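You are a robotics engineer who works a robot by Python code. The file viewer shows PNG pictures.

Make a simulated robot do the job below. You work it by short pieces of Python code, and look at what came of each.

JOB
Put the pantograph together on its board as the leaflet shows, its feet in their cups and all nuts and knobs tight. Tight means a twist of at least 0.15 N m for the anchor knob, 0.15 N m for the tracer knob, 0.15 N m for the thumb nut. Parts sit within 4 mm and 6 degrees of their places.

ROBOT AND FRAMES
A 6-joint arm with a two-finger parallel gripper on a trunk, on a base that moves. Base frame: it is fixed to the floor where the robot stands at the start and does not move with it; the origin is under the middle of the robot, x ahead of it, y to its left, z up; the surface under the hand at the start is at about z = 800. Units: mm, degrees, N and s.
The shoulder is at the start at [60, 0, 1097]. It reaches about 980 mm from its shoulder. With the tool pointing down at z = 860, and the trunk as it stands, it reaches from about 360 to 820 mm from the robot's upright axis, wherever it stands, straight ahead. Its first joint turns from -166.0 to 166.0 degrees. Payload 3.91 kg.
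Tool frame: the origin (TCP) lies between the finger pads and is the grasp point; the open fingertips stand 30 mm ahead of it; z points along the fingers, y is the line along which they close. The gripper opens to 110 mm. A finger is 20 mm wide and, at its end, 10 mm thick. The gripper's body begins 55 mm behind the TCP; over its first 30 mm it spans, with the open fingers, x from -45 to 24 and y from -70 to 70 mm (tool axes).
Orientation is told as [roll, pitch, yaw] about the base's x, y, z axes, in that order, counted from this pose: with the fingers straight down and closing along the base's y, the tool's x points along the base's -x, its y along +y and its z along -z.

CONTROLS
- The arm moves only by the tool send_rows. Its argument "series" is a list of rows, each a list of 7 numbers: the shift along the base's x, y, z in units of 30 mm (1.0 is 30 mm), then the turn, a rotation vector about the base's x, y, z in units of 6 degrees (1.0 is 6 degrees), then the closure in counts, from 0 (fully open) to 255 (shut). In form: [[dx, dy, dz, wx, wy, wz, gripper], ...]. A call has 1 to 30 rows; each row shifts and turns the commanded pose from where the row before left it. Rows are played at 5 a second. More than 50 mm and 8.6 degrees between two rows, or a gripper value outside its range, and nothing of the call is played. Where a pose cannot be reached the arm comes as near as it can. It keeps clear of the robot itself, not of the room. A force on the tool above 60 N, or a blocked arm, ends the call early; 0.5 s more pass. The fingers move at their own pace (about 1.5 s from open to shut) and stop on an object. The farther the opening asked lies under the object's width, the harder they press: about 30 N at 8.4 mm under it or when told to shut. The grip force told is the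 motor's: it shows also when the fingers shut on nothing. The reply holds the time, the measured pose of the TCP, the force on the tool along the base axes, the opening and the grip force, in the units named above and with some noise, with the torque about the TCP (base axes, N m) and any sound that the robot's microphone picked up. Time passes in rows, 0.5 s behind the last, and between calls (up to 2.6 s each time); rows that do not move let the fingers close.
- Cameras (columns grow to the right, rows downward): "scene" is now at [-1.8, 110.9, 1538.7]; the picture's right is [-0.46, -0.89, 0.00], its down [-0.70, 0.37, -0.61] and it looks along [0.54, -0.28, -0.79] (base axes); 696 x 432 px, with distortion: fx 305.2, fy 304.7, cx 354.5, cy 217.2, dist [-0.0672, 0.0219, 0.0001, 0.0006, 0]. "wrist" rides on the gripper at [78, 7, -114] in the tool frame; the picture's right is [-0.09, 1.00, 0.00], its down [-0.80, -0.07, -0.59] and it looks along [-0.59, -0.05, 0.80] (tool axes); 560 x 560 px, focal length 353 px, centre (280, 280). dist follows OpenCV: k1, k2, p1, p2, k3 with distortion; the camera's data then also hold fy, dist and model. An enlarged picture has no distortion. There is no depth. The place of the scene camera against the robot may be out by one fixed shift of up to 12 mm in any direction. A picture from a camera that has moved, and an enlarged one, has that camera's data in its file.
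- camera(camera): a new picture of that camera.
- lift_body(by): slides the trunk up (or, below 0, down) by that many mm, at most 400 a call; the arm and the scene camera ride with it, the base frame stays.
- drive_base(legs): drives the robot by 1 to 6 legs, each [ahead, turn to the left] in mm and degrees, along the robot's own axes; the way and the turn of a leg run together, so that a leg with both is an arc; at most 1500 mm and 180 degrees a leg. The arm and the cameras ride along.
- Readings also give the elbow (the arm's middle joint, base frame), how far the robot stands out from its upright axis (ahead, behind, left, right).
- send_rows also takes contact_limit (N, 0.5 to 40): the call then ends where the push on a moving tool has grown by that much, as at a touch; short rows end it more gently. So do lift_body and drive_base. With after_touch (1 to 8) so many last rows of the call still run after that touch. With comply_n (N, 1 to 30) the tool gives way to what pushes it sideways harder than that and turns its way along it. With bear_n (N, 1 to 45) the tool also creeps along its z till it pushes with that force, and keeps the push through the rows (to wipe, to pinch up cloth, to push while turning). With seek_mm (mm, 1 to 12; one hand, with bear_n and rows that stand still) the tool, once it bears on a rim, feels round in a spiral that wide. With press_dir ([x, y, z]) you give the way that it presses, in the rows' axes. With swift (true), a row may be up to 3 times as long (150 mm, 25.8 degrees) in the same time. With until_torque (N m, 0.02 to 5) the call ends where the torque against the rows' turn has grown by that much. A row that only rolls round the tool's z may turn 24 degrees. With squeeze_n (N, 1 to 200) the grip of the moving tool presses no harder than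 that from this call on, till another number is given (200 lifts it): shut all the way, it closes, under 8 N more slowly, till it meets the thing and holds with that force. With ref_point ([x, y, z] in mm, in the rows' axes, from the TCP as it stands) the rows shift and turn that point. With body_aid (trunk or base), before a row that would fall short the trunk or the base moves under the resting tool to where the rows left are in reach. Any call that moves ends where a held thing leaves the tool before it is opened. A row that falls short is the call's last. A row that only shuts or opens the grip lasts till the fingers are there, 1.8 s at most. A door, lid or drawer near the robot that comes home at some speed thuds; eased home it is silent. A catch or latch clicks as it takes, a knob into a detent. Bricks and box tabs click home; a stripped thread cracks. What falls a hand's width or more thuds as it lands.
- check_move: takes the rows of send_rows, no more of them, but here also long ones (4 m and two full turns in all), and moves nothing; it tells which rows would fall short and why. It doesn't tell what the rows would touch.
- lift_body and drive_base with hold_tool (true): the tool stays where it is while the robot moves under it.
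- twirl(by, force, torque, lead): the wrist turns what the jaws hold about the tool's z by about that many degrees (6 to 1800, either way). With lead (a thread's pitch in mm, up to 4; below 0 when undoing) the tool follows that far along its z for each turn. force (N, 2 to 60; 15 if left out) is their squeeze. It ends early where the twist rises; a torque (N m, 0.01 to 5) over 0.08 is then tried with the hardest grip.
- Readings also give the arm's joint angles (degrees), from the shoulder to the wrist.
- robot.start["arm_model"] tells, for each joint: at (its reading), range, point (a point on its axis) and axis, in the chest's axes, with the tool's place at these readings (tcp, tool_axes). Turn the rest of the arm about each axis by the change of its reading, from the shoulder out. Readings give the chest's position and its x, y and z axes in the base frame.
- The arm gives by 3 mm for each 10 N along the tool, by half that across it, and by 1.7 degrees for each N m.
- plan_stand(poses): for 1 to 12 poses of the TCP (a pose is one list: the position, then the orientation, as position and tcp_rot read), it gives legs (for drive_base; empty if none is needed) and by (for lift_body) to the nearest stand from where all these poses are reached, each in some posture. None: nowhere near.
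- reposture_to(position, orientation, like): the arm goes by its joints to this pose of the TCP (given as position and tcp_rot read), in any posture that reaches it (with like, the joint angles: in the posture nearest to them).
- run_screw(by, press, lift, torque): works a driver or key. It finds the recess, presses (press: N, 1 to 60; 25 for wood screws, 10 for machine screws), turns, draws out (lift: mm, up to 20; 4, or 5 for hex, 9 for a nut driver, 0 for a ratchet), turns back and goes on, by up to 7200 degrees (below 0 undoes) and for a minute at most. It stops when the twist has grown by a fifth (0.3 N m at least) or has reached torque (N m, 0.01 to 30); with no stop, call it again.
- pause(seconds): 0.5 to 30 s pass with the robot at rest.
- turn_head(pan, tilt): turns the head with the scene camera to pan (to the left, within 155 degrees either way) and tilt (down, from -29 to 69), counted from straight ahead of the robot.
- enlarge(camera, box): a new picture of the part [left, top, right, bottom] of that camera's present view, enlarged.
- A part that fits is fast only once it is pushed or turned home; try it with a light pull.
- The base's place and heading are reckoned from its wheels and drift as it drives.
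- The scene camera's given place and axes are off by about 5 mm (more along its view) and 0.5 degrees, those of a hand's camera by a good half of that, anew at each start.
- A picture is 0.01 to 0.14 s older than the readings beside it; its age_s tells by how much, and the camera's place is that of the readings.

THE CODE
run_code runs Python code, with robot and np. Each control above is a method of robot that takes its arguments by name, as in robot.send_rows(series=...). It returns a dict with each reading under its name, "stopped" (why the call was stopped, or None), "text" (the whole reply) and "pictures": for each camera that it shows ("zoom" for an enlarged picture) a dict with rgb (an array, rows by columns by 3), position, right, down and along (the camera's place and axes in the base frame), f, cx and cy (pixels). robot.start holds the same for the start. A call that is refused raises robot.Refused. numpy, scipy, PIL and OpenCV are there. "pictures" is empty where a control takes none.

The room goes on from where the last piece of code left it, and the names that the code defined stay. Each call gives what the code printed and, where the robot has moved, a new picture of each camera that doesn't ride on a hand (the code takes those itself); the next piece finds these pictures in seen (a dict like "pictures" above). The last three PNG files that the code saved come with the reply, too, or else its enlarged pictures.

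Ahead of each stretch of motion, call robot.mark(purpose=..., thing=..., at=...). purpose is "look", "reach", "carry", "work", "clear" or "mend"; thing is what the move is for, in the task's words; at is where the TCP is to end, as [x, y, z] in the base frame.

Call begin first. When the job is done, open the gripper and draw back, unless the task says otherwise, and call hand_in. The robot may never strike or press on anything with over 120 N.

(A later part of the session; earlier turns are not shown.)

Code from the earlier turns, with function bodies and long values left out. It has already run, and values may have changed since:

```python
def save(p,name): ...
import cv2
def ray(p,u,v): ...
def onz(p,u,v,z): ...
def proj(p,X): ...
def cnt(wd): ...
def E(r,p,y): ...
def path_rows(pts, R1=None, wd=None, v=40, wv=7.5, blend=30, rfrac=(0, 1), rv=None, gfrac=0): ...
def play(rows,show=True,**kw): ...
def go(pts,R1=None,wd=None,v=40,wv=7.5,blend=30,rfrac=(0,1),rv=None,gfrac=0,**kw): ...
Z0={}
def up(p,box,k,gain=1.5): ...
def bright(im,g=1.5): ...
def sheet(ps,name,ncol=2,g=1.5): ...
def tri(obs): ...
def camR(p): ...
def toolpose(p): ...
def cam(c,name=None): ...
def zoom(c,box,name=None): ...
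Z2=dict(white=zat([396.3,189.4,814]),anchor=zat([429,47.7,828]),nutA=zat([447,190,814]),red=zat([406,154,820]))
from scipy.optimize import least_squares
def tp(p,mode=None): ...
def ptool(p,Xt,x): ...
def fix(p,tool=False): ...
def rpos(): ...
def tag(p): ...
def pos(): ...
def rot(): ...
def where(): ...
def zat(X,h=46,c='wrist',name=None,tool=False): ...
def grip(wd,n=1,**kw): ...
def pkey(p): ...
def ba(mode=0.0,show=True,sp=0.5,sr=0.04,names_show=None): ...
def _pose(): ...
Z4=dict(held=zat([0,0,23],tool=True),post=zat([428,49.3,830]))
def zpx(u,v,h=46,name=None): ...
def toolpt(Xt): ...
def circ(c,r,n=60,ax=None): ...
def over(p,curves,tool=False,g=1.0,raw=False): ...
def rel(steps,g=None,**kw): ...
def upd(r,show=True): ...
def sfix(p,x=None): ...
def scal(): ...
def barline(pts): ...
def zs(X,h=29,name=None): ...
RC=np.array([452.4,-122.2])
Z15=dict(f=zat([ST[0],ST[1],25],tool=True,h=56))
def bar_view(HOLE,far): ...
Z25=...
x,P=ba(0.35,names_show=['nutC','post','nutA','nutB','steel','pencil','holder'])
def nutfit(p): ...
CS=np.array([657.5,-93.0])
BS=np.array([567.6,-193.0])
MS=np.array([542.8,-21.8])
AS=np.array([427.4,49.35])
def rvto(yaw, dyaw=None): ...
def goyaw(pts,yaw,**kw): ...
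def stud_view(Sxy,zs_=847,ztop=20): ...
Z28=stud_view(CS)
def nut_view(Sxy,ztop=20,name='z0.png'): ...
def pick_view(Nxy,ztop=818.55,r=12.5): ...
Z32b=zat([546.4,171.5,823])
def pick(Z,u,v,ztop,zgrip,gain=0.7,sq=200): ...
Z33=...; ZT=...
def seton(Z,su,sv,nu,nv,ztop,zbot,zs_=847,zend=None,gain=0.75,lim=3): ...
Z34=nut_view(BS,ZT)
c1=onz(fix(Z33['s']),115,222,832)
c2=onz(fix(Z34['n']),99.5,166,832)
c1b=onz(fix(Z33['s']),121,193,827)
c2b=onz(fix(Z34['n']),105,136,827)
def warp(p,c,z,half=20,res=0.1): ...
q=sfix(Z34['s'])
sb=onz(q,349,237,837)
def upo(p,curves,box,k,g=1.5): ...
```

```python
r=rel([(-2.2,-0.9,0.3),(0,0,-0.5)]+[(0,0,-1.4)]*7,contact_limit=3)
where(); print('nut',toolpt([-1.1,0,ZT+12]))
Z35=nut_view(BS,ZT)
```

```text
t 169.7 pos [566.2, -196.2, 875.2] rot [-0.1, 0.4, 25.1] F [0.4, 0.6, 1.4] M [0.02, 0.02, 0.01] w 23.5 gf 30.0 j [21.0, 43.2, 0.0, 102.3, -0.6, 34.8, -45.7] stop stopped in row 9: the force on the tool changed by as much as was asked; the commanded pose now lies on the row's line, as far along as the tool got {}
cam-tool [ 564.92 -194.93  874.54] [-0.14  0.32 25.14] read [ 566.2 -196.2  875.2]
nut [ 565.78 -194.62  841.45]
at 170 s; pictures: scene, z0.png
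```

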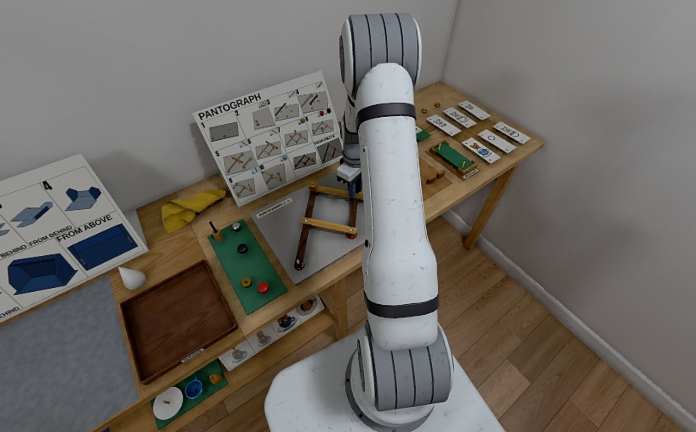

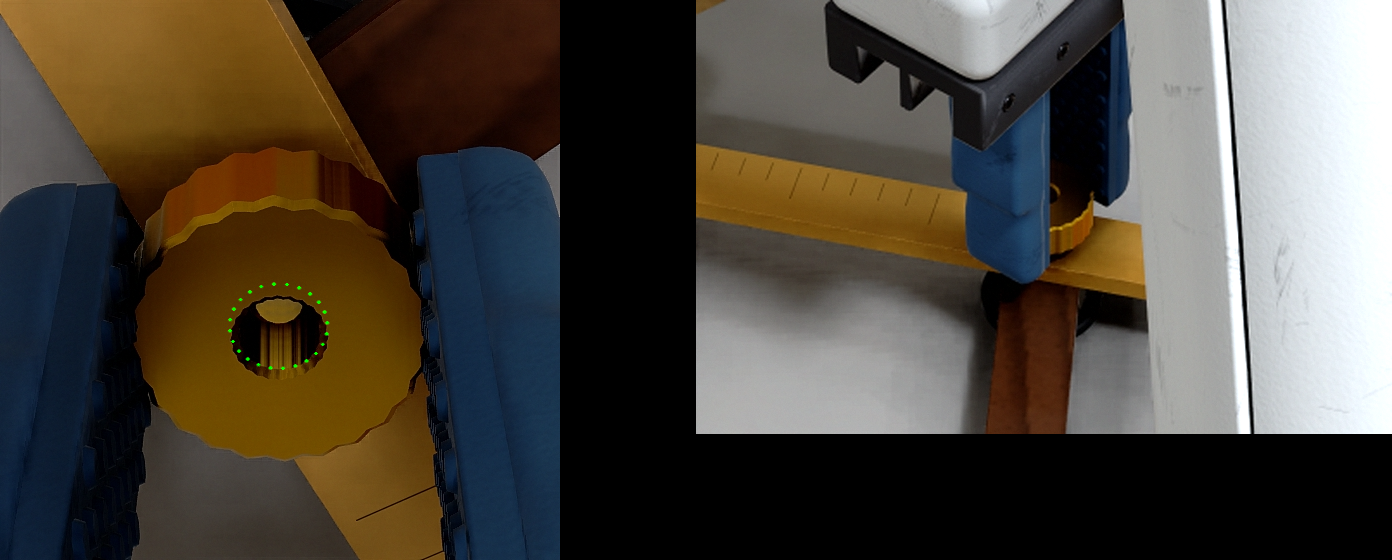

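```python
robot.mark(purpose='work',thing='thumb nut',at=[565.5,-194.5,871])
r=robot.twirl(by=1800,force=15,torque=0.24,lead=1.0); upd(r); print(r['text'].split('head pan')[1])
where()
Z36=nut_view(BS,ZT)
```

```text
t 223.7 pos [567.6, -194.6, 872.1] rot [-0.2, 0.0, 89.8] F [1.8, -0.3, -0.6] M [-0.04, 0.0, 0.02] w 37.2 gf 0.1 j [21.0, 43.5, 0.0, 102.2, 0.2, 34.2, -110.9] stop the twist at the wrist rose to the torque asked for {'mean force': [-0.16, -0.25, 0.02], 'fingers rolled': 1131.0, 'strokes': 10}
, tilt: [-27.7, 52.4]
fingers rolled: 1131.0
strokes: 10
stopped: the twist at the wrist rose to the torque asked for
cam-tool [ 567.5  -193.57  871.86] [-0.17 -0.16 89.78] read [ 567.6 -194.6  872.1]
at 224 s; pictures: scene, z0.png
```

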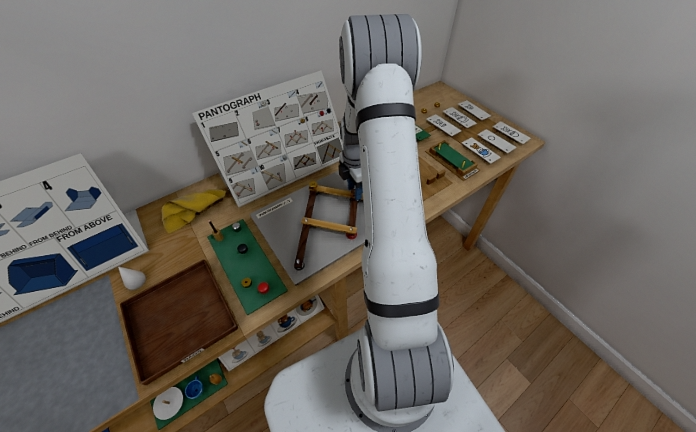

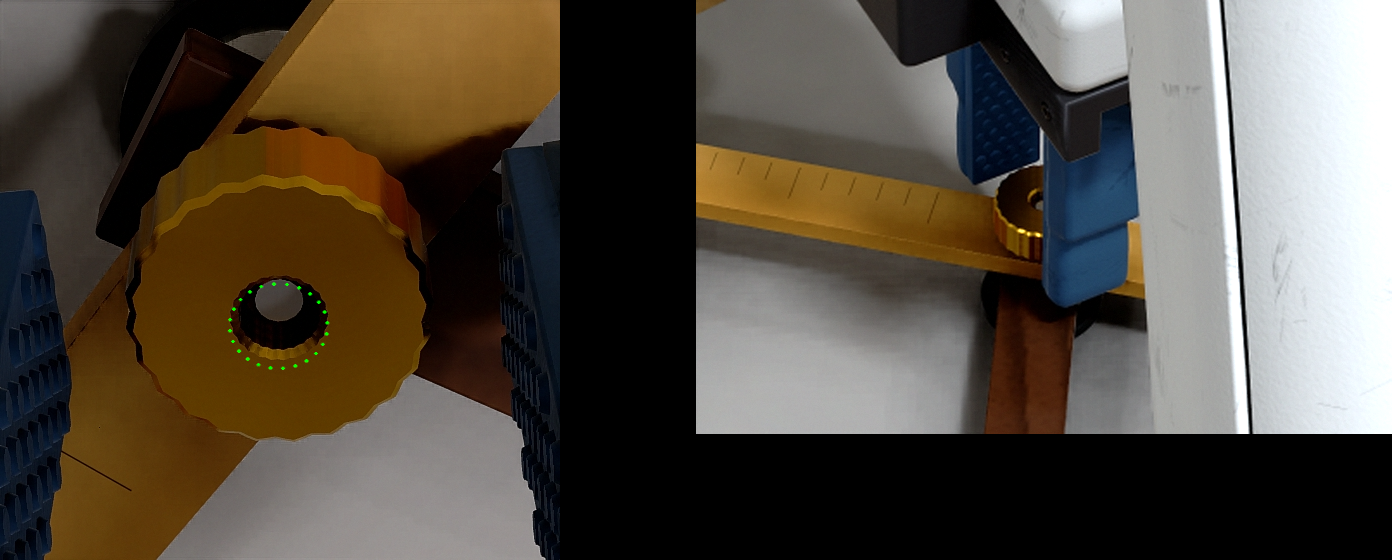

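```python
NA=P['nutA'][:2].copy()
robot.mark(purpose='reach',thing='thumb nut',at=[442,190.7,840])
p0=pos()
goyaw([[p0[0],p0[1],908],[*NA,903],[*NA,860]],45,wd=37,v=40,blend=28,rfrac=(0.1,0.9))
where()
Z37=pick_view(NA)
RK=np.array([404.0,155.2]); Z37r=zat([*RK,820],h=56); sheet([Z37r,Z32b],'z1.png',g=2)
```

```text
t 226.8 pos [440.1, 190.2, 859.5] rot [-0.2, -0.2, 44.8] F [-0.6, 0.2, 0.2] M [-0.03, 0.01, 0.0] w 37.2 gf 0.1 j [-26.6, 35.5, 0.0, 124.6, -0.4, 19.7, -17.9] stop None {}
cam-tool [439.65 190.86 860.07] [-0.21 -0.26 44.9 ] read [440.1 190.2 859.5]
at 227 s; pictures: scene, z0.png, z1.png
```

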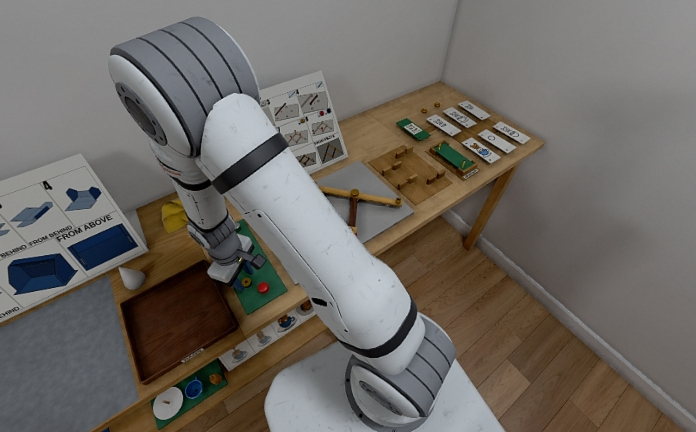

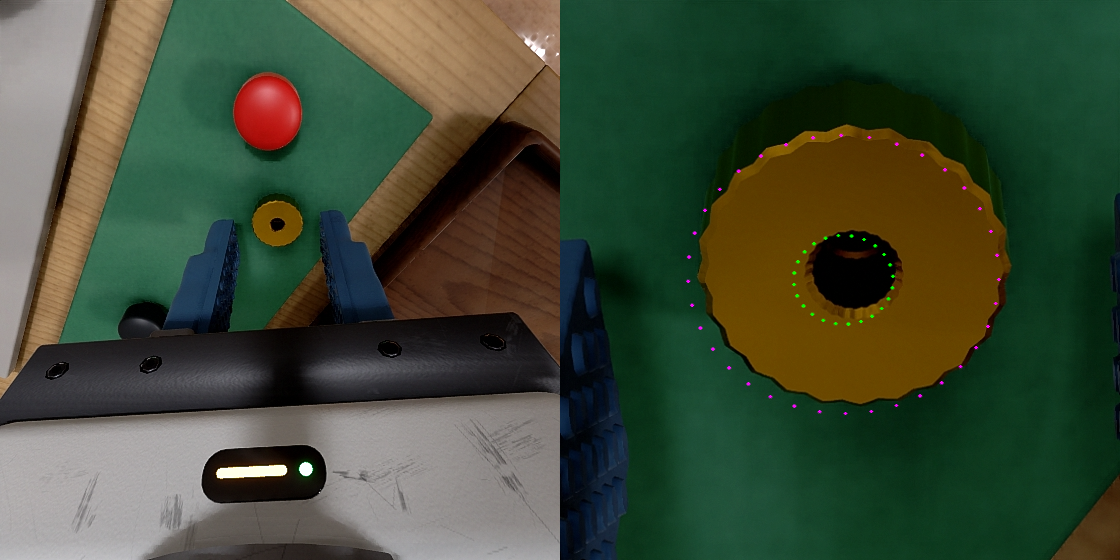

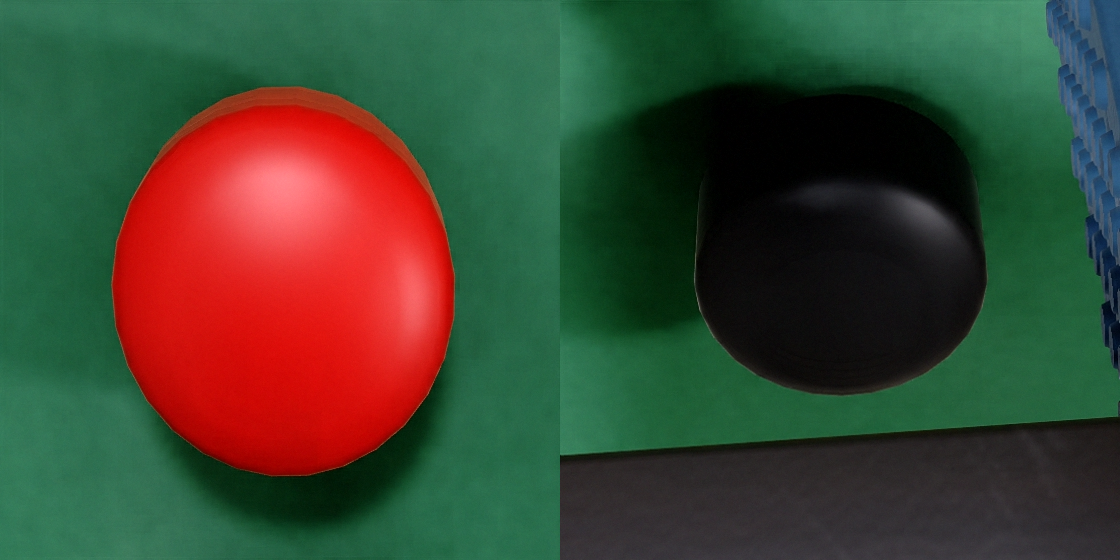

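```python
p0=pick(Z37,293,276,818.55,840.0)
if p0 is not None:
    ZT=p0[2]-818.55
    robot.mark(purpose='carry',thing='thumb nut',at=[542.8,-21.8,874])
    goyaw([[p0[0],p0[1],910],[*MS,910]],45,v=36,blend=35,rfrac=(0.1,1))
    where(); Z38=stud_view(MS,ztop=ZT); print(ZT)
    Z38['w']=cam('wrist','w1.png')
```

```text
seen [441.27 191.09 818.55] d [1.5  0.21]
t 228.1 pos [442.0, 190.5, 839.3] rot [-0.1, -0.2, 44.8] F [-0.1, -0.1, 0.2] M [0.02, -0.01, 0.0] w 37.2 gf 0.1 j [-26.5, 38.5, 0.0, 124.0, -0.3, 17.3, -18.1] stop None {}
t 228.9 pos [442.1, 190.5, 839.0] rot [-0.1, -0.2, 44.8] F [-0.1, 0.2, 0.3] M [-0.01, -0.02, 0.0] w 24.0 gf 30.0 j [-26.5, 38.5, 0.0, 124.0, -0.3, 17.3, -18.1] stop None {'mean force': [-0.19, 0.01, 0.36]}
cam-tool [442.56 190.57 839.82] [-0.15 -0.25 44.92] read [442.1 190.5 839. ]
t 231.4 pos [543.1, -23.6, 910.0] rot [-0.1, 0.2, 45.1] F [-1.7, -0.3, 0.3] M [-0.02, -0.02, -0.02] w 23.9 gf 30.0 j [2.6, 33.9, 0.0, 113.9, -0.4, 32.3, -47.3] stop None {}
cam-tool [542.42 -23.23 909.51] [-0.21  0.13 44.91] read [543.1 -23.6 910. ]
21.27088055001434
at 231 s; pictures: scene, z0.png, w1.png
```

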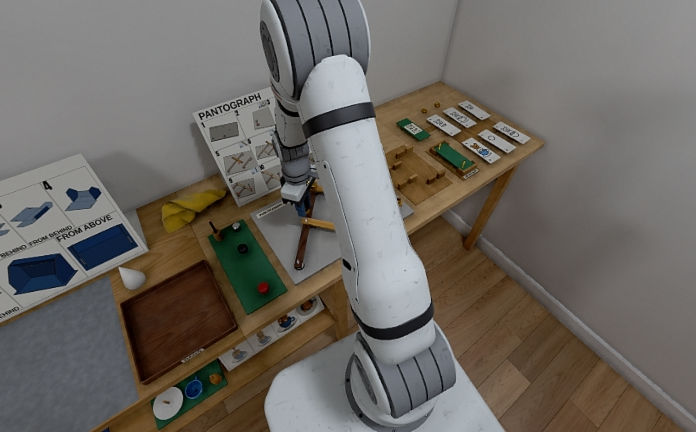

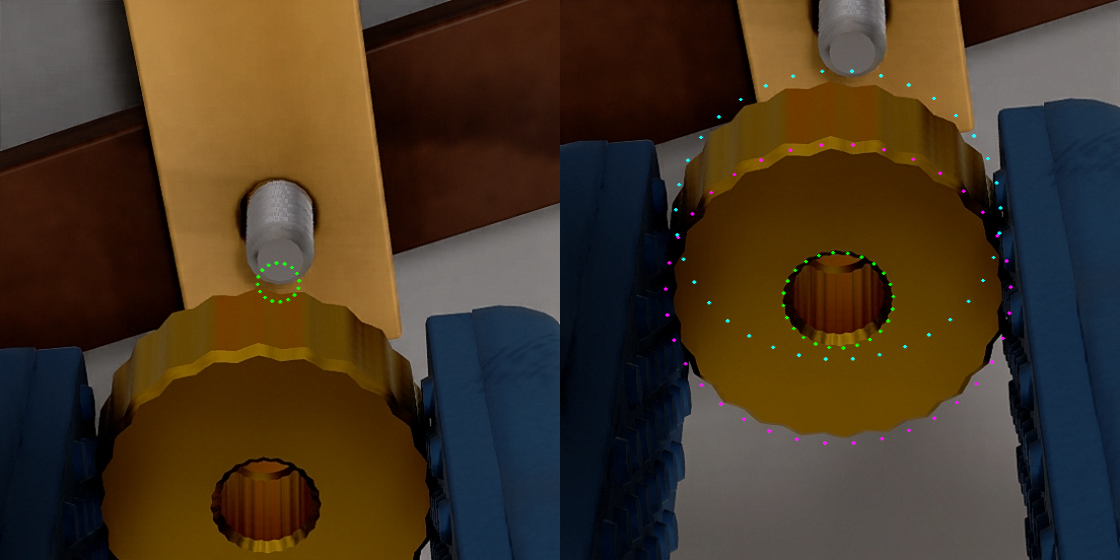

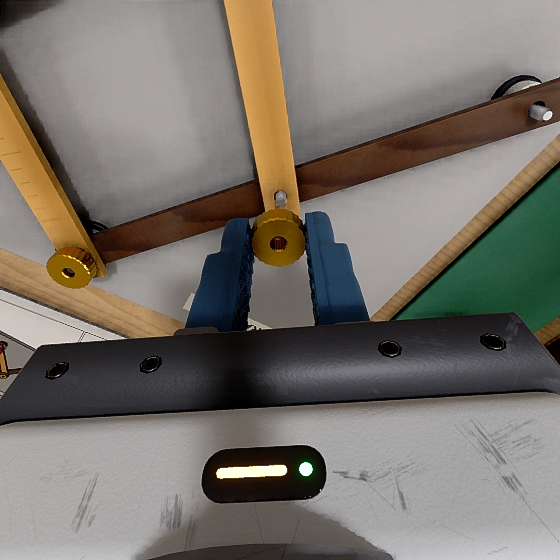

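```python
Z38['A']=zat([*AS,842]); Z38['C']=zat([*CS,849.7])
sheet([over(Z38['A'],[circ([*AS,842],1.85,n=16)]),over(Z38['C'],[circ([*CS,849.7],4,n=16)])],'z0.png',g=1.6)
```

```text
at 231 s; pictures: z0.png
```

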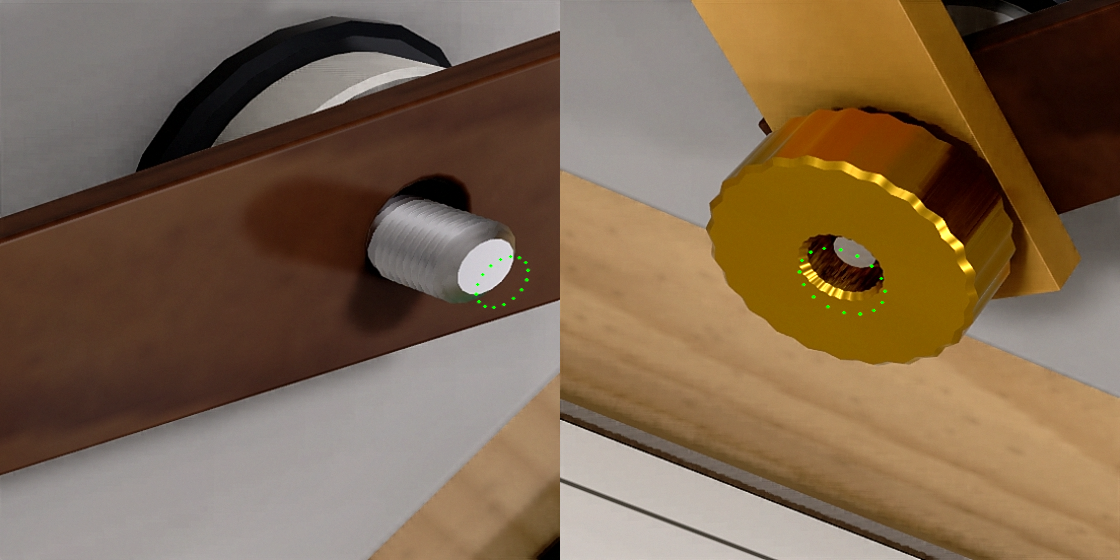

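```python
for dz in (0,-1,-2):
    a=onz(fix(Z38['A']),486,266,842+dz); ah=onz(fix(Z38['A']),419,226,832+dz); c=onz(fix(Z38['C']),294,251,847+dz); m=onz(fix(Z38['s']),280.5,259,847+dz)
    print(dz,a,ah,m,c,'AC',np.linalg.norm((a-c)[:2]).round(2),'hole-C',np.linalg.norm((ah-c)[:2]).round(2),'hole-M',np.linalg.norm((ah-m)[:2]).round(2),'MC',np.linalg.norm((m-c)[:2]).round(2))
print(pos())
for nm,Z,l,r_,v,z in (('n1',Z28,112,443,310,20),('n2',Z33,115,442,315,21.1),('n3',Z38,113,442,298,21.3)):
    q=fix(Z['n'],True); print(nm,np.linalg.norm(onz(q,l,v+10,z)-onz(q,r_,v-10,z)))
```

```text
0 [427.63  47.29 842.  ] [426.72  46.8  832.  ] [540.98 -23.02 847.  ] [655.83 -93.73 847.  ] AC 268.25 hole-C 268.77 hole-M 133.91 MC 134.86
-1 [427.34  47.96 841.  ] [426.43  47.42 831.  ] [541.32 -22.73 846.  ] [656.82 -93.84 846.  ] AC 269.76 hole-C 270.25 hole-M 134.62 MC 135.63
-2 [427.04  48.62 840.  ] [426.15  48.05 830.  ] [541.66 -22.45 845.  ] [657.81 -93.96 845.  ] AC 271.26 hole-C 271.72 hole-M 135.33 MC 136.39
[542.42 -23.23 909.51]
n1 23.945612077718465
n2 23.843569370252013
n3 23.894281057312824
at 231 s; pictures: none, as the robot has not moved
```

```python
seton(Z38,280.5,259,278,298.5,ZT,ZT+12,zs_=846.7,gain=0.9)
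Z39=nut_view(MS,ZT)
```

```text
stud [541.09 -22.93 846.7 ] in hand [ 0.17  0.03 21.27] d [-1.22  0.54]
t 233.5 pos [543.8, -22.7, 880.7] rot [-0.1, 0.2, 45.1] F [-0.5, -0.4, -1.6] M [0.01, 0.01, 0.01] w 23.9 gf 29.5 j [2.5, 37.2, 0.0, 114.1, -0.4, 28.8, -47.2] stop stopped in row 8: the force on the tool changed by as much as was asked; the commanded pose now lies on the row's line, as far along as the tool got {}
cam-tool [542.64 -21.26 881.01] [-0.07  0.09 44.89] read [543.8 -22.7 880.7]
bottom at [542.48 -21.43 847.74]
at 234 s; pictures: scene, z0.png
```

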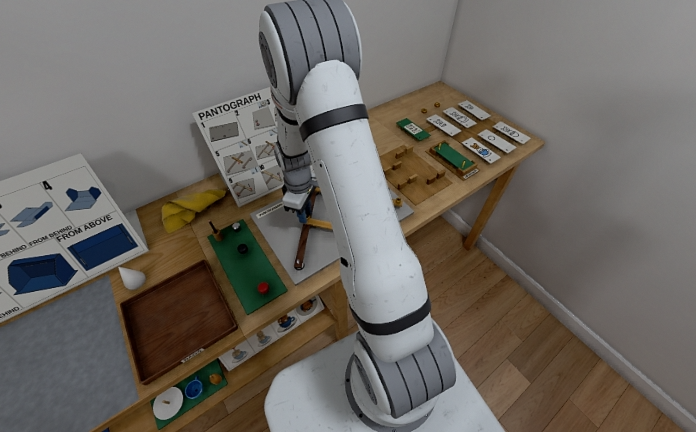

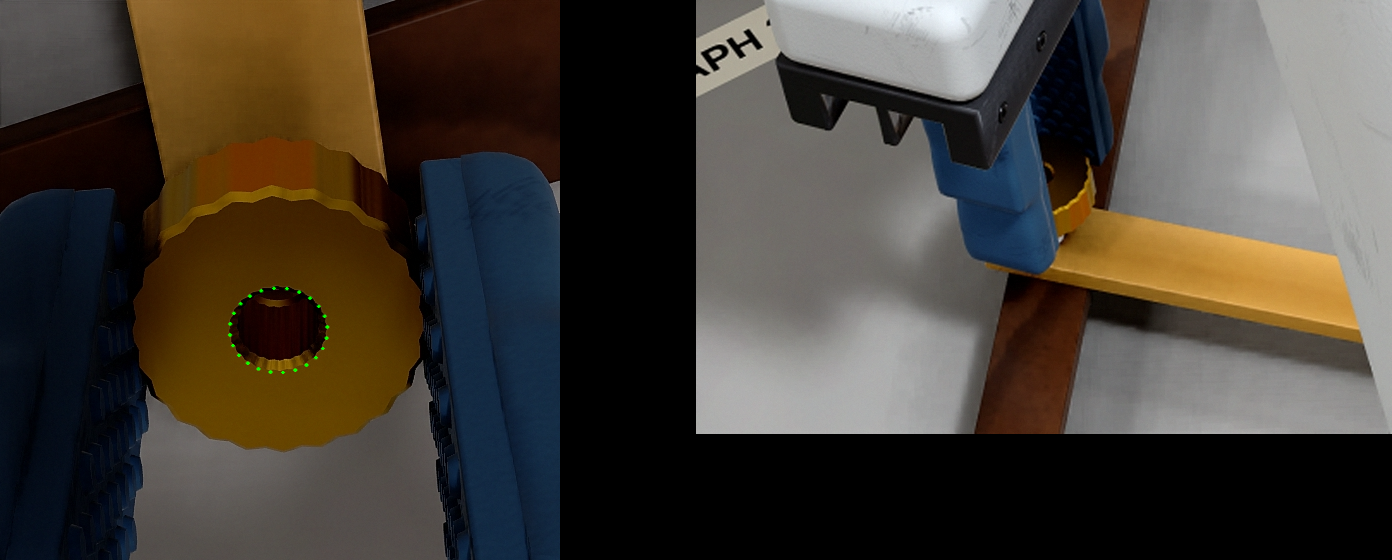

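```python
Z39['C']=zat([656.2,-93.8,849.7]); Z39['e']=zat([533,-32,834])
m=np.array([541.1,-22.9,837])
sheet([over(Z39['C'],[circ([656.2,-93.8,846.7],1.85,n=16)]),warp(Z38['s'],m,832,25),warp(Z39['e'],m,832,25)],'z0.png',ncol=3,g=2)
```

```text
at 234 s; pictures: z0.png
```

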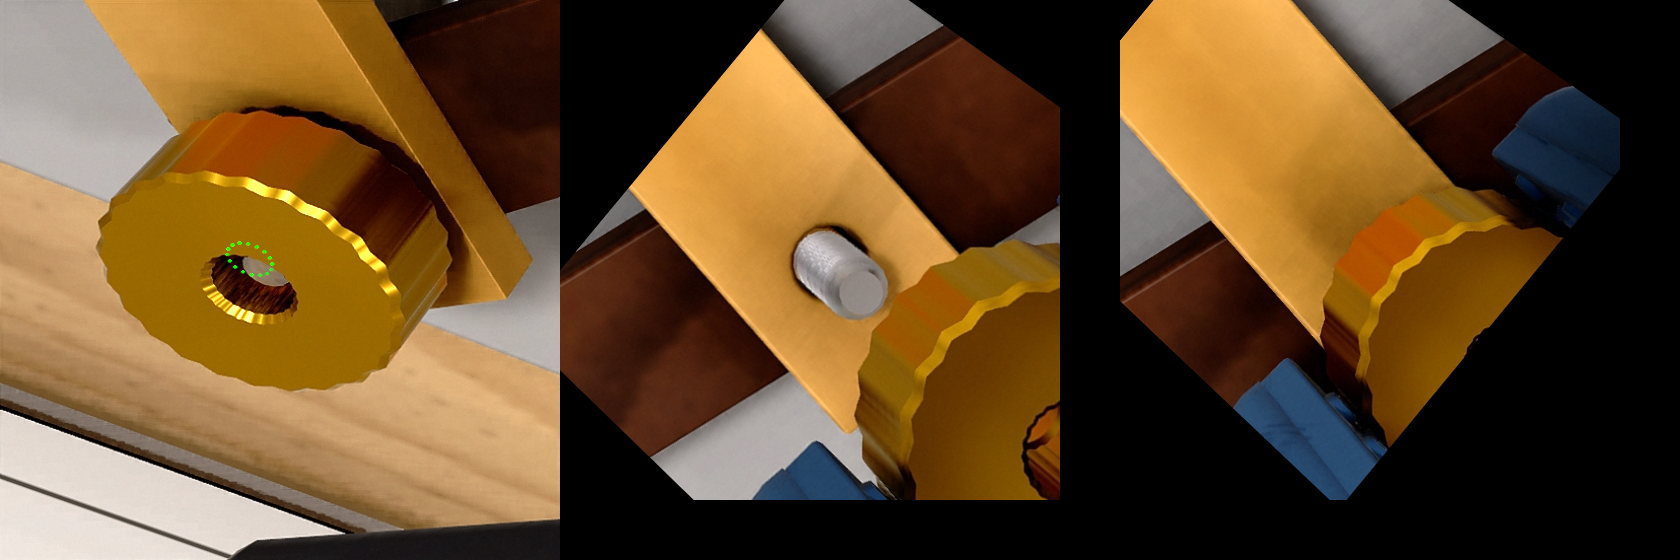

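```python
r=rel([(-1.35,-0.7,0.3),(0,0,-0.5)]+[(0,0,-1.4)]*7,contact_limit=3)
where(); print('nut',toolpt([0.17,0,ZT+12]))
Z40=nut_view(MS,ZT)
```

```text
t 235.7 pos [540.7, -22.9, 874.3] rot [-0.1, 0.2, 45.1] F [2.8, -0.8, -1.2] M [0.01, 0.03, -0.03] w 23.9 gf 29.7 j [2.6, 37.8, 0.0, 114.4, -0.4, 27.8, -47.2] stop stopped in row 8: the force on the tool changed by as much as was asked; the commanded pose now lies on the row's line, as far along as the tool got {}
cam-tool [540.72 -22.2  874.67] [-0.09  0.03 44.9 ] read [540.7 -22.9 874.3]
nut [540.62 -22.37 841.4 ]
at 236 s; pictures: scene, z0.png
```

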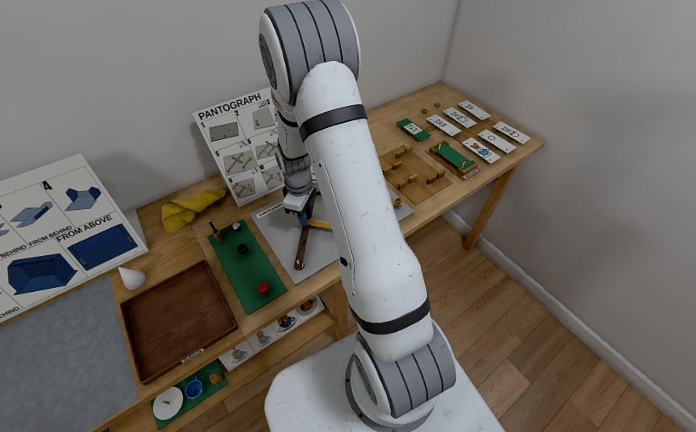

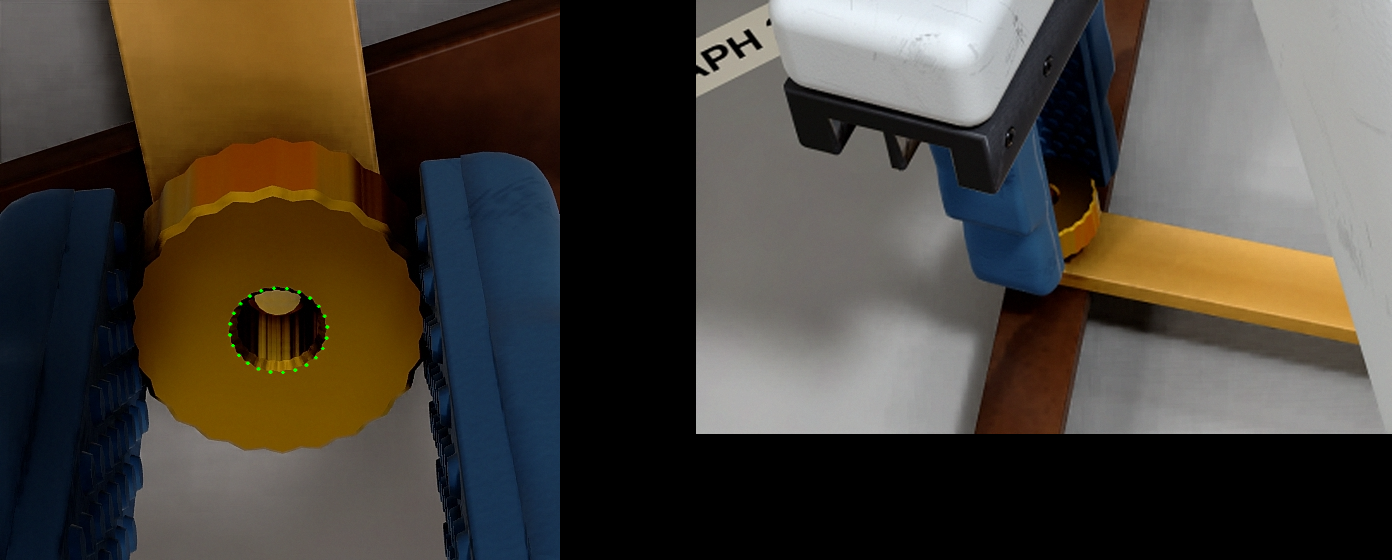

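```python
robot.mark(purpose='work',thing='thumb nut',at=[541,-22.3,871])
r=robot.twirl(by=1800,force=15,torque=0.24,lead=1.0); upd(r); print(r['text'].split('head pan')[1])
where()
Z41=nut_view(MS,ZT)
```

```text
t 288.4 pos [542.0, -21.5, 871.0] rot [-0.3, 0.5, 7.3] F [-0.8, -0.1, -0.7] M [0.02, 0.01, -0.01] w 38.4 gf 0.0 j [2.5, 38.5, 0.0, 113.7, -0.9, 28.3, -9.0] stop the twist at the wrist rose to the torque asked for {'mean force': [0.11, 0.08, 0.77], 'fingers rolled': 1114.0, 'strokes': 10}
, tilt: [-27.7, 52.4]
fingers rolled: 1114.0
strokes: 10
stopped: the twist at the wrist rose to the torque asked for
cam-tool [541.51 -21.73 871.96] [-0.46  0.51  7.17] read [542.  -21.5 871. ]
at 288 s; pictures: scene, z0.png
```

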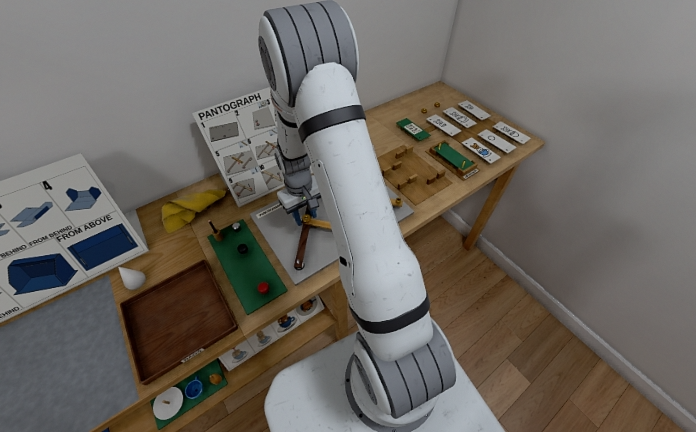

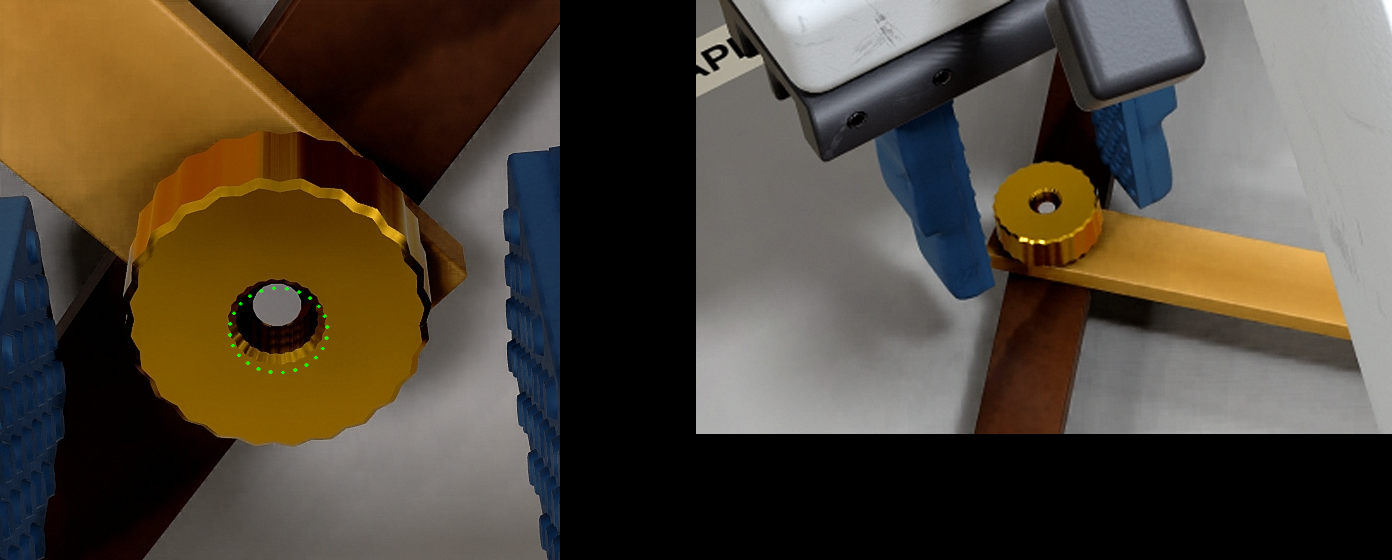

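```python
def redcont(p):
    im=cv2.GaussianBlur(p['rgb'],(3,3),0).astype(int); m=((im[...,0]>im[...,1]*1.6+4)&(im[...,0]>im[...,2]*1.6+4)&(im[...,1]<0.55*im[...,0])).astype(np.uint8)
    c=max(cv2.findContours(m,cv2.RETR_EXTERNAL,cv2.CHAIN_APPROX_NONE)[0],key=cv2.contourArea)[:,0,:].astype(float)
    c=c[(c.min(1)>3)&(c.max(1)<556)]+0.5
    return c[::8]
def cyl_res(q,pts,c,r,zl,zh):
    d=np.array([ray(q,u,v)[1] for u,v in pts]); o=q['position']; k=d[:,:2]/d[:,2:3]; a=o[:2]-k*o[2]-c
    z=np.clip(-(a*k).sum(1)/(k*k).sum(1),min(zl,zh),max(zl,zh)); return np.linalg.norm(a+k*z[:,None],axis=1)-r
views=[Z0['red'],Z4['red'],Z37r]; cs_=[redcont(p) for p in views]; qs=[fix(p) for p in views]
c2=redcont(Z2['red']); cs_.append(c2[c2[:,0]>230]); qs.append(fix(Z2['red']))
def f(x): return np.concatenate([cyl_res(q,c,x[:2]+x[5+2*i:7+2*i],x[2],x[3],x[4]) for i,(q,c) in enumerate(zip(qs,cs_))]+[x[5:]*0.3])
s=least_squares(f,np.r_[404,155,13.5,812,822,np.zeros(8)],loss='soft_l1',f_scale=0.2); print(s.x,np.std(s.fun))
KR,KL,KH=s.x[2:5]; RK=s.x[:2]
BK=np.array([546.6,171.5])
def knobc(c,dz=0): return [circ([*c,KL+dz],KR,n=40),circ([*c,KH+dz],KR,n=40)]
sheet([over(Z37r,knobc(RK)),over(Z25['b'],knobc(BK),g=2),over(Z32b,knobc(BK),g=1.6),over(Z0['black'],knobc(BK),g=1.5)],'z0.png',g=1.2)
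```

```text
[404.7  155.38  13.35 811.71 823.57  -0.26  -0.03   0.    -0.06  -0.36   0.67   0.97  -0.48] 0.06208061132292856
at 288 s; pictures: z0.png
```

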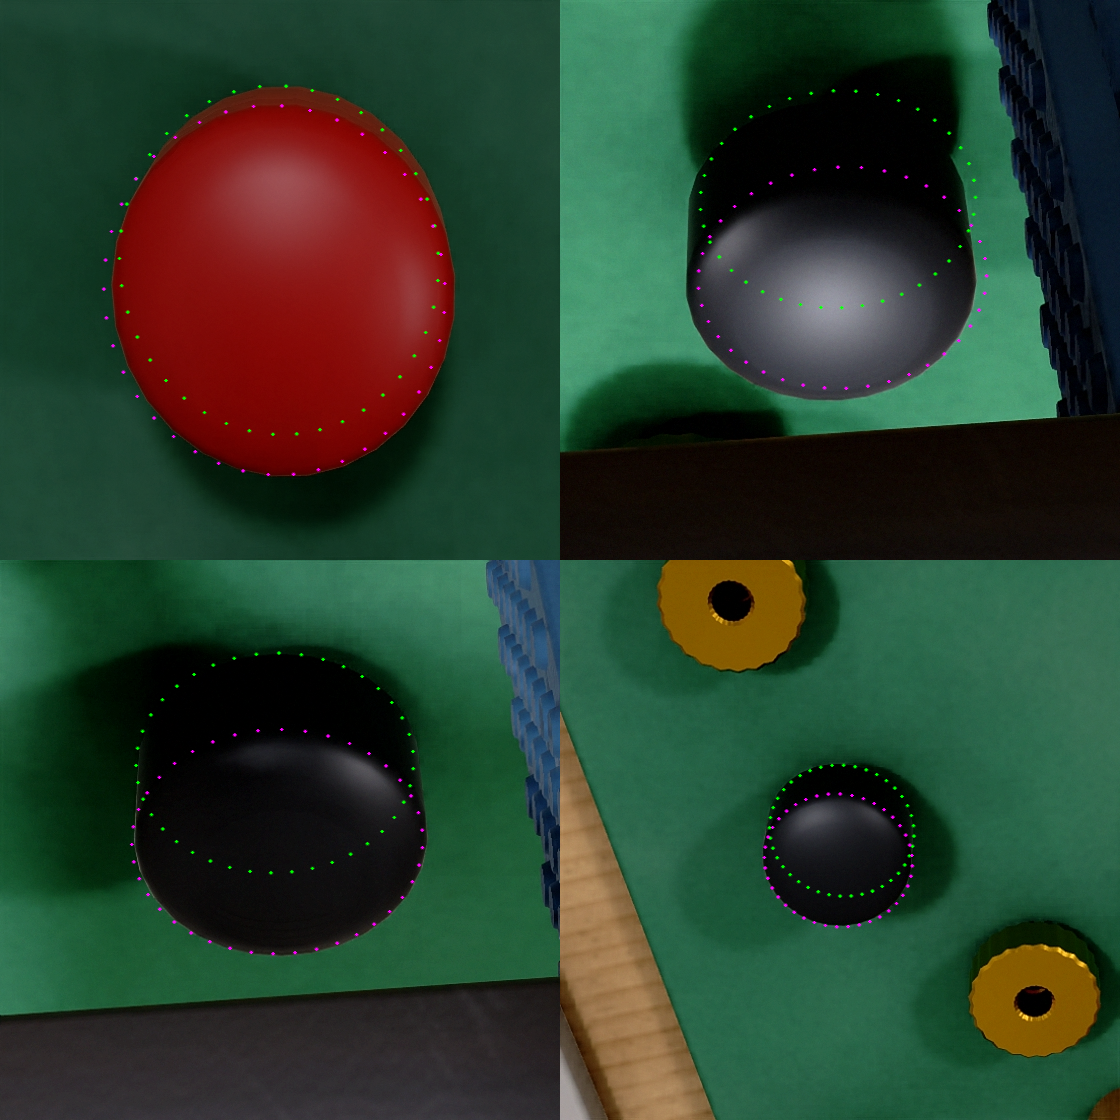

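```python
robot.mark(purpose='reach',thing='tracer knob',at=[404.7,155.4,840])
p0=pos()
goyaw([[p0[0],p0[1],908],[*RK,903],[*RK,862]],0,wd=39,v=36,blend=28,rfrac=(0.1,0.9))
where()
Z42=zat([*RK,818]); c=redcont(Z42); q=fix(Z42)
s=least_squares(lambda x:cyl_res(q,c,x[:2],KR,KL+x[2],KH+x[2]),np.r_[RK,0],loss='soft_l1',f_scale=0.2); print(s.x,np.std(s.fun))
s2=least_squares(lambda x:cyl_res(q,c,x[:2],KR,KL,KH),RK,loss='soft_l1',f_scale=0.2); print(s2.x,np.std(s2.fun))
sheet([cam('wrist'),over(Z42,knobc(s2.x))],'z0.png')
q=fix(Z15['f']); st=onz(q,263.5,316,847); print('corners from stud',onz(q,89,42,832)-st,onz(q,409,3,832)-st)
```

```text
t 290.8 pos [405.7, 156.0, 860.7] rot [-0.2, 0.5, 0.1] F [0.6, -0.7, -0.6] M [0.01, 0.0, 0.0] w 38.4 gf 0.2 j [-24.2, 32.7, 0.0, 132.1, 0.0, 15.8, 24.1] stop None {}
cam-tool [406.07 156.07 860.93] [-0.19  0.42  0.06] read [405.7 156.  860.7]
[404.93 155.36   0.14] 0.08609751040071369
[405.   155.35] 0.08599832114682221
corners from stud [-16.78  -0.94 -15.  ] [ -6.65  15.65 -15.  ]
at 291 s; pictures: scene, z0.png
```

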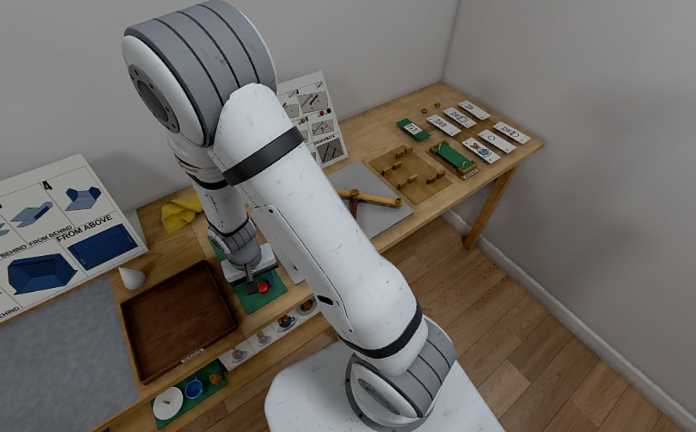

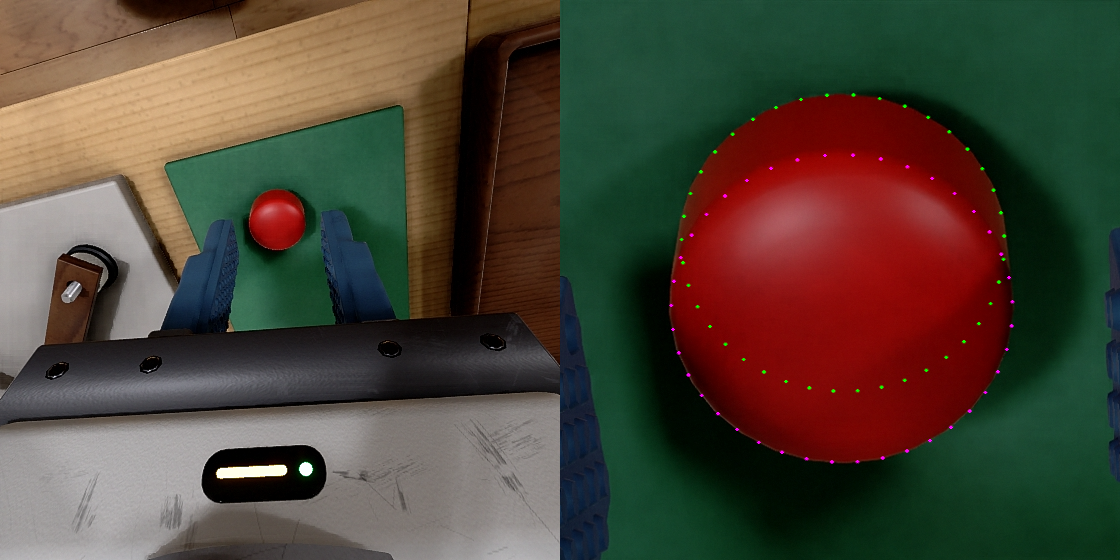

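```python
def pickxy(m,zmid,zgrip,gain=0.7,sq=200):
    t,R=_pose(); d=(np.array([*m,0])-toolpt([0,0,zgrip-zmid]))[:2]; print('d',d); d*=gain
    dz=zgrip-t[2]; n=int(np.ceil(-dz/4.8)); tl=np.degrees(np.cross(R[:,2],[0,0,-1]))*0.6
    r=rel([(d[0],d[1],dz/n,tl[0],tl[1],0)]+[(0,0,dz/n)]*(n-1),contact_limit=4)
    if r['stopped']: return None
    grip(0,squeeze_n=sq); return where()
p0=pickxy(s2.x,818,840)
if p0 is not None:
    ZG=p0[2]
    robot.mark(purpose='carry',thing='tracer knob',at=[452,-122.5,874])
    RS=np.array([452.0,-122.6])
    goyaw([[p0[0],p0[1],905],[*RS,905],[*RS,886]],-15,v=36,blend=22,rfrac=(0.1,0.9))
    where()
    Z43=dict(k=zat([0,0,30],tool=True,h=52),b=zat([8,0,55],tool=True),s=zs([*RS,850]))
    kc=[circ([0,0,ZG-KL],KR,n=40),circ([0,0,ZG-KH],KR,n=40)]
    sheet([over(Z43['k'],kc,tool=True),over(Z43['b'],[[*(RS+[-16.78,-0.94]),832],[*(RS+[-6.65,15.65]),832],circ([*RC,814.8],16)]),Z43['s']],'z0.png')
```

```text
d [-0.91 -0.64]
t 292.1 pos [404.5, 152.7, 841.0] rot [0.0, -0.1, 0.1] F [-0.6, -0.5, 0.1] M [-0.05, -0.01, 0.01] w 38.4 gf 0.0 j [-24.1, 35.6, 0.0, 132.5, -0.4, 11.8, 24.4] stop None {}
t 292.9 pos [404.6, 152.7, 840.9] rot [0.0, -0.1, 0.1] F [-0.3, 0.0, 0.0] M [-0.01, 0.04, 0.0] w 25.6 gf 29.7 j [-24.1, 35.7, 0.0, 132.5, -0.4, 11.8, 24.4] stop None {'mean force': [0.07, -0.17, 0.17]}
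cam-tool [404.62 154.39 840.65] [ 0.12 -0.32  0.04] read [404.6 152.7 840.9]
t 295.7 pos [452.7, -123.0, 885.9] rot [-0.1, 0.4, -14.9] F [-0.2, 0.3, 0.3] M [0.02, -0.01, 0.0] w 25.6 gf 30.0 j [17.4, 31.1, 0.0, 126.9, 0.1, 22.4, -2.7] stop None {}
cam-tool [ 451.81 -122.48  885.56] [  0.04   0.38 -14.86] read [ 452.7 -123.   885.9]
at 296 s; pictures: scene, z0.png
```

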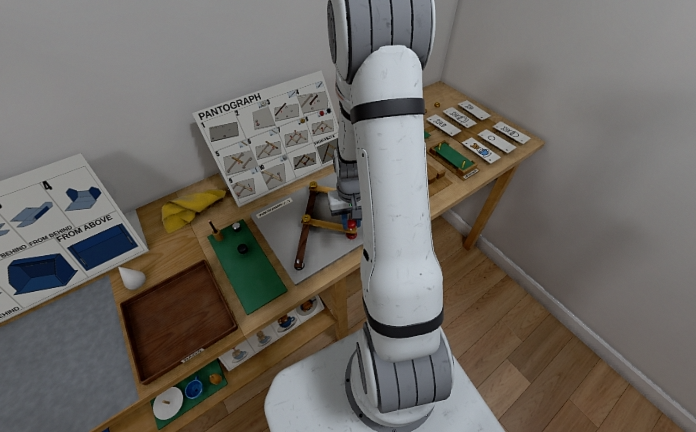

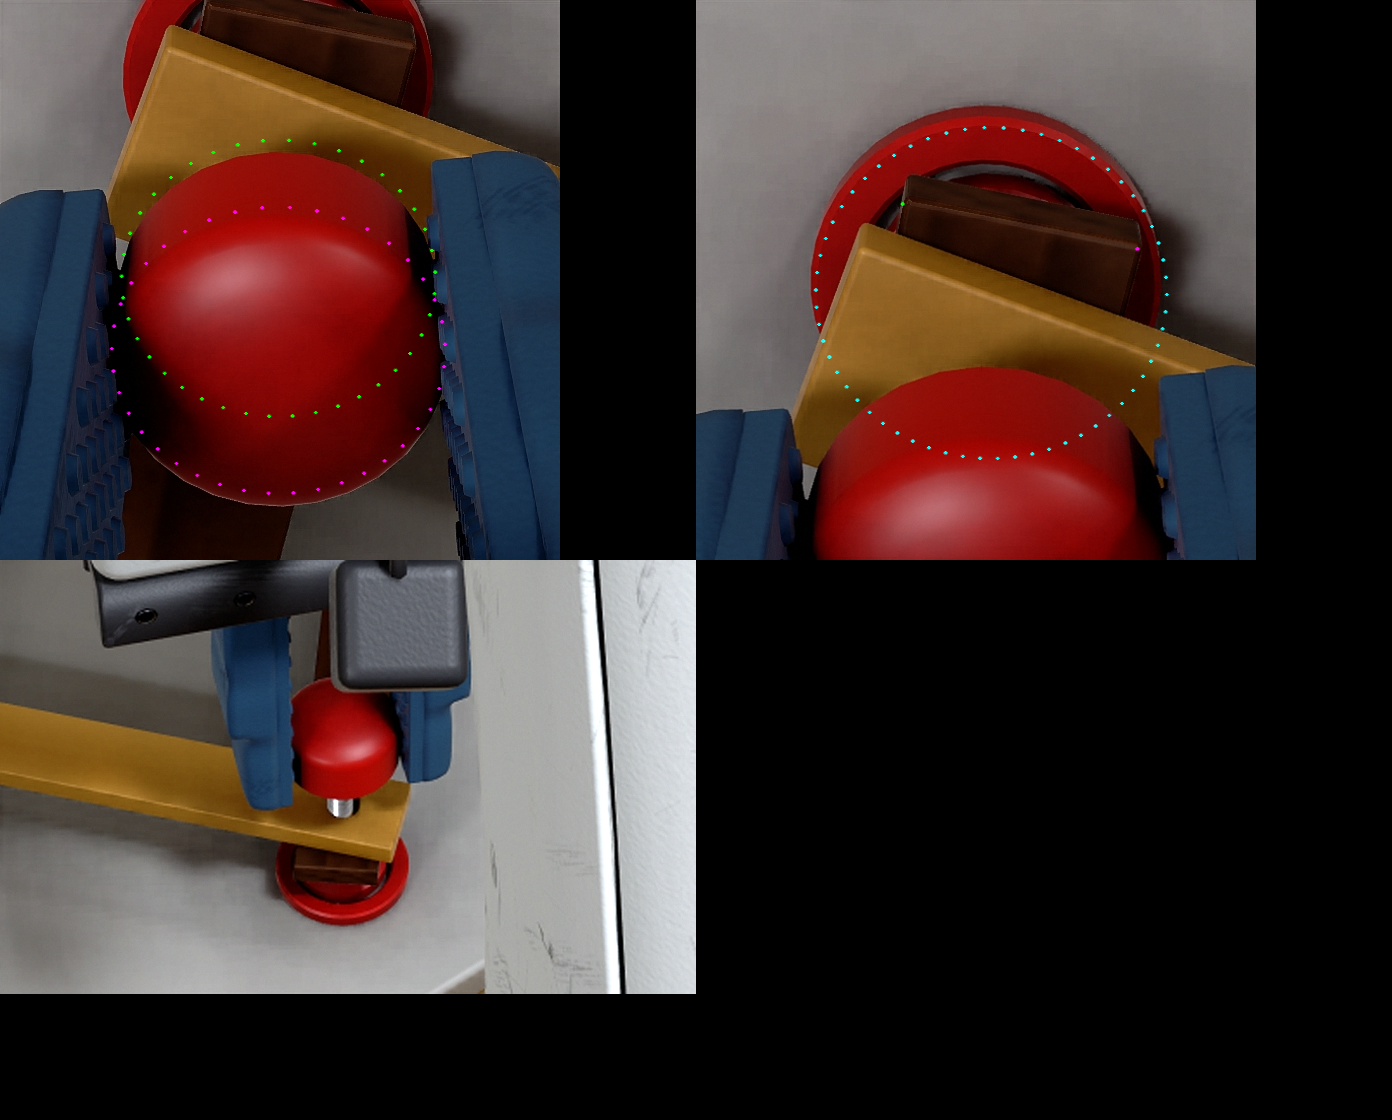

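```python
r=rel([(-1.0,0.2,-2,0,-0.15,0),(0,0,-1.5)]+[(0,0,-1.4)]*7,contact_limit=3)
where(); print('knob',toolpt([-1.1,0,ZG-806.5]))
Z44=dict(k=zat([0,0,30],tool=True,h=52),s=zs([*RS,845]))
sheet([over(Z44['k'],kc,tool=True),Z44['s']],'z0.png')
```

```text
t 298.0 pos [451.9, -122.9, 875.6] rot [-0.1, -0.2, -14.8] F [0.4, -0.3, 0.8] M [0.02, 0.0, 0.02] w 25.5 gf 30.0 j [17.3, 32.4, 0.0, 127.3, 0.0, 20.1, -2.6] stop stopped in row 9: the force on the tool changed by as much as was asked; the commanded pose now lies on the row's line, as far along as the tool got {}
cam-tool [ 452.14 -122.39  875.38] [ -0.04  -0.27 -14.8 ] read [ 451.9 -122.9  875.6]
knob [ 453.35 -122.74  841.24]
at 298 s; pictures: scene, z0.png
```

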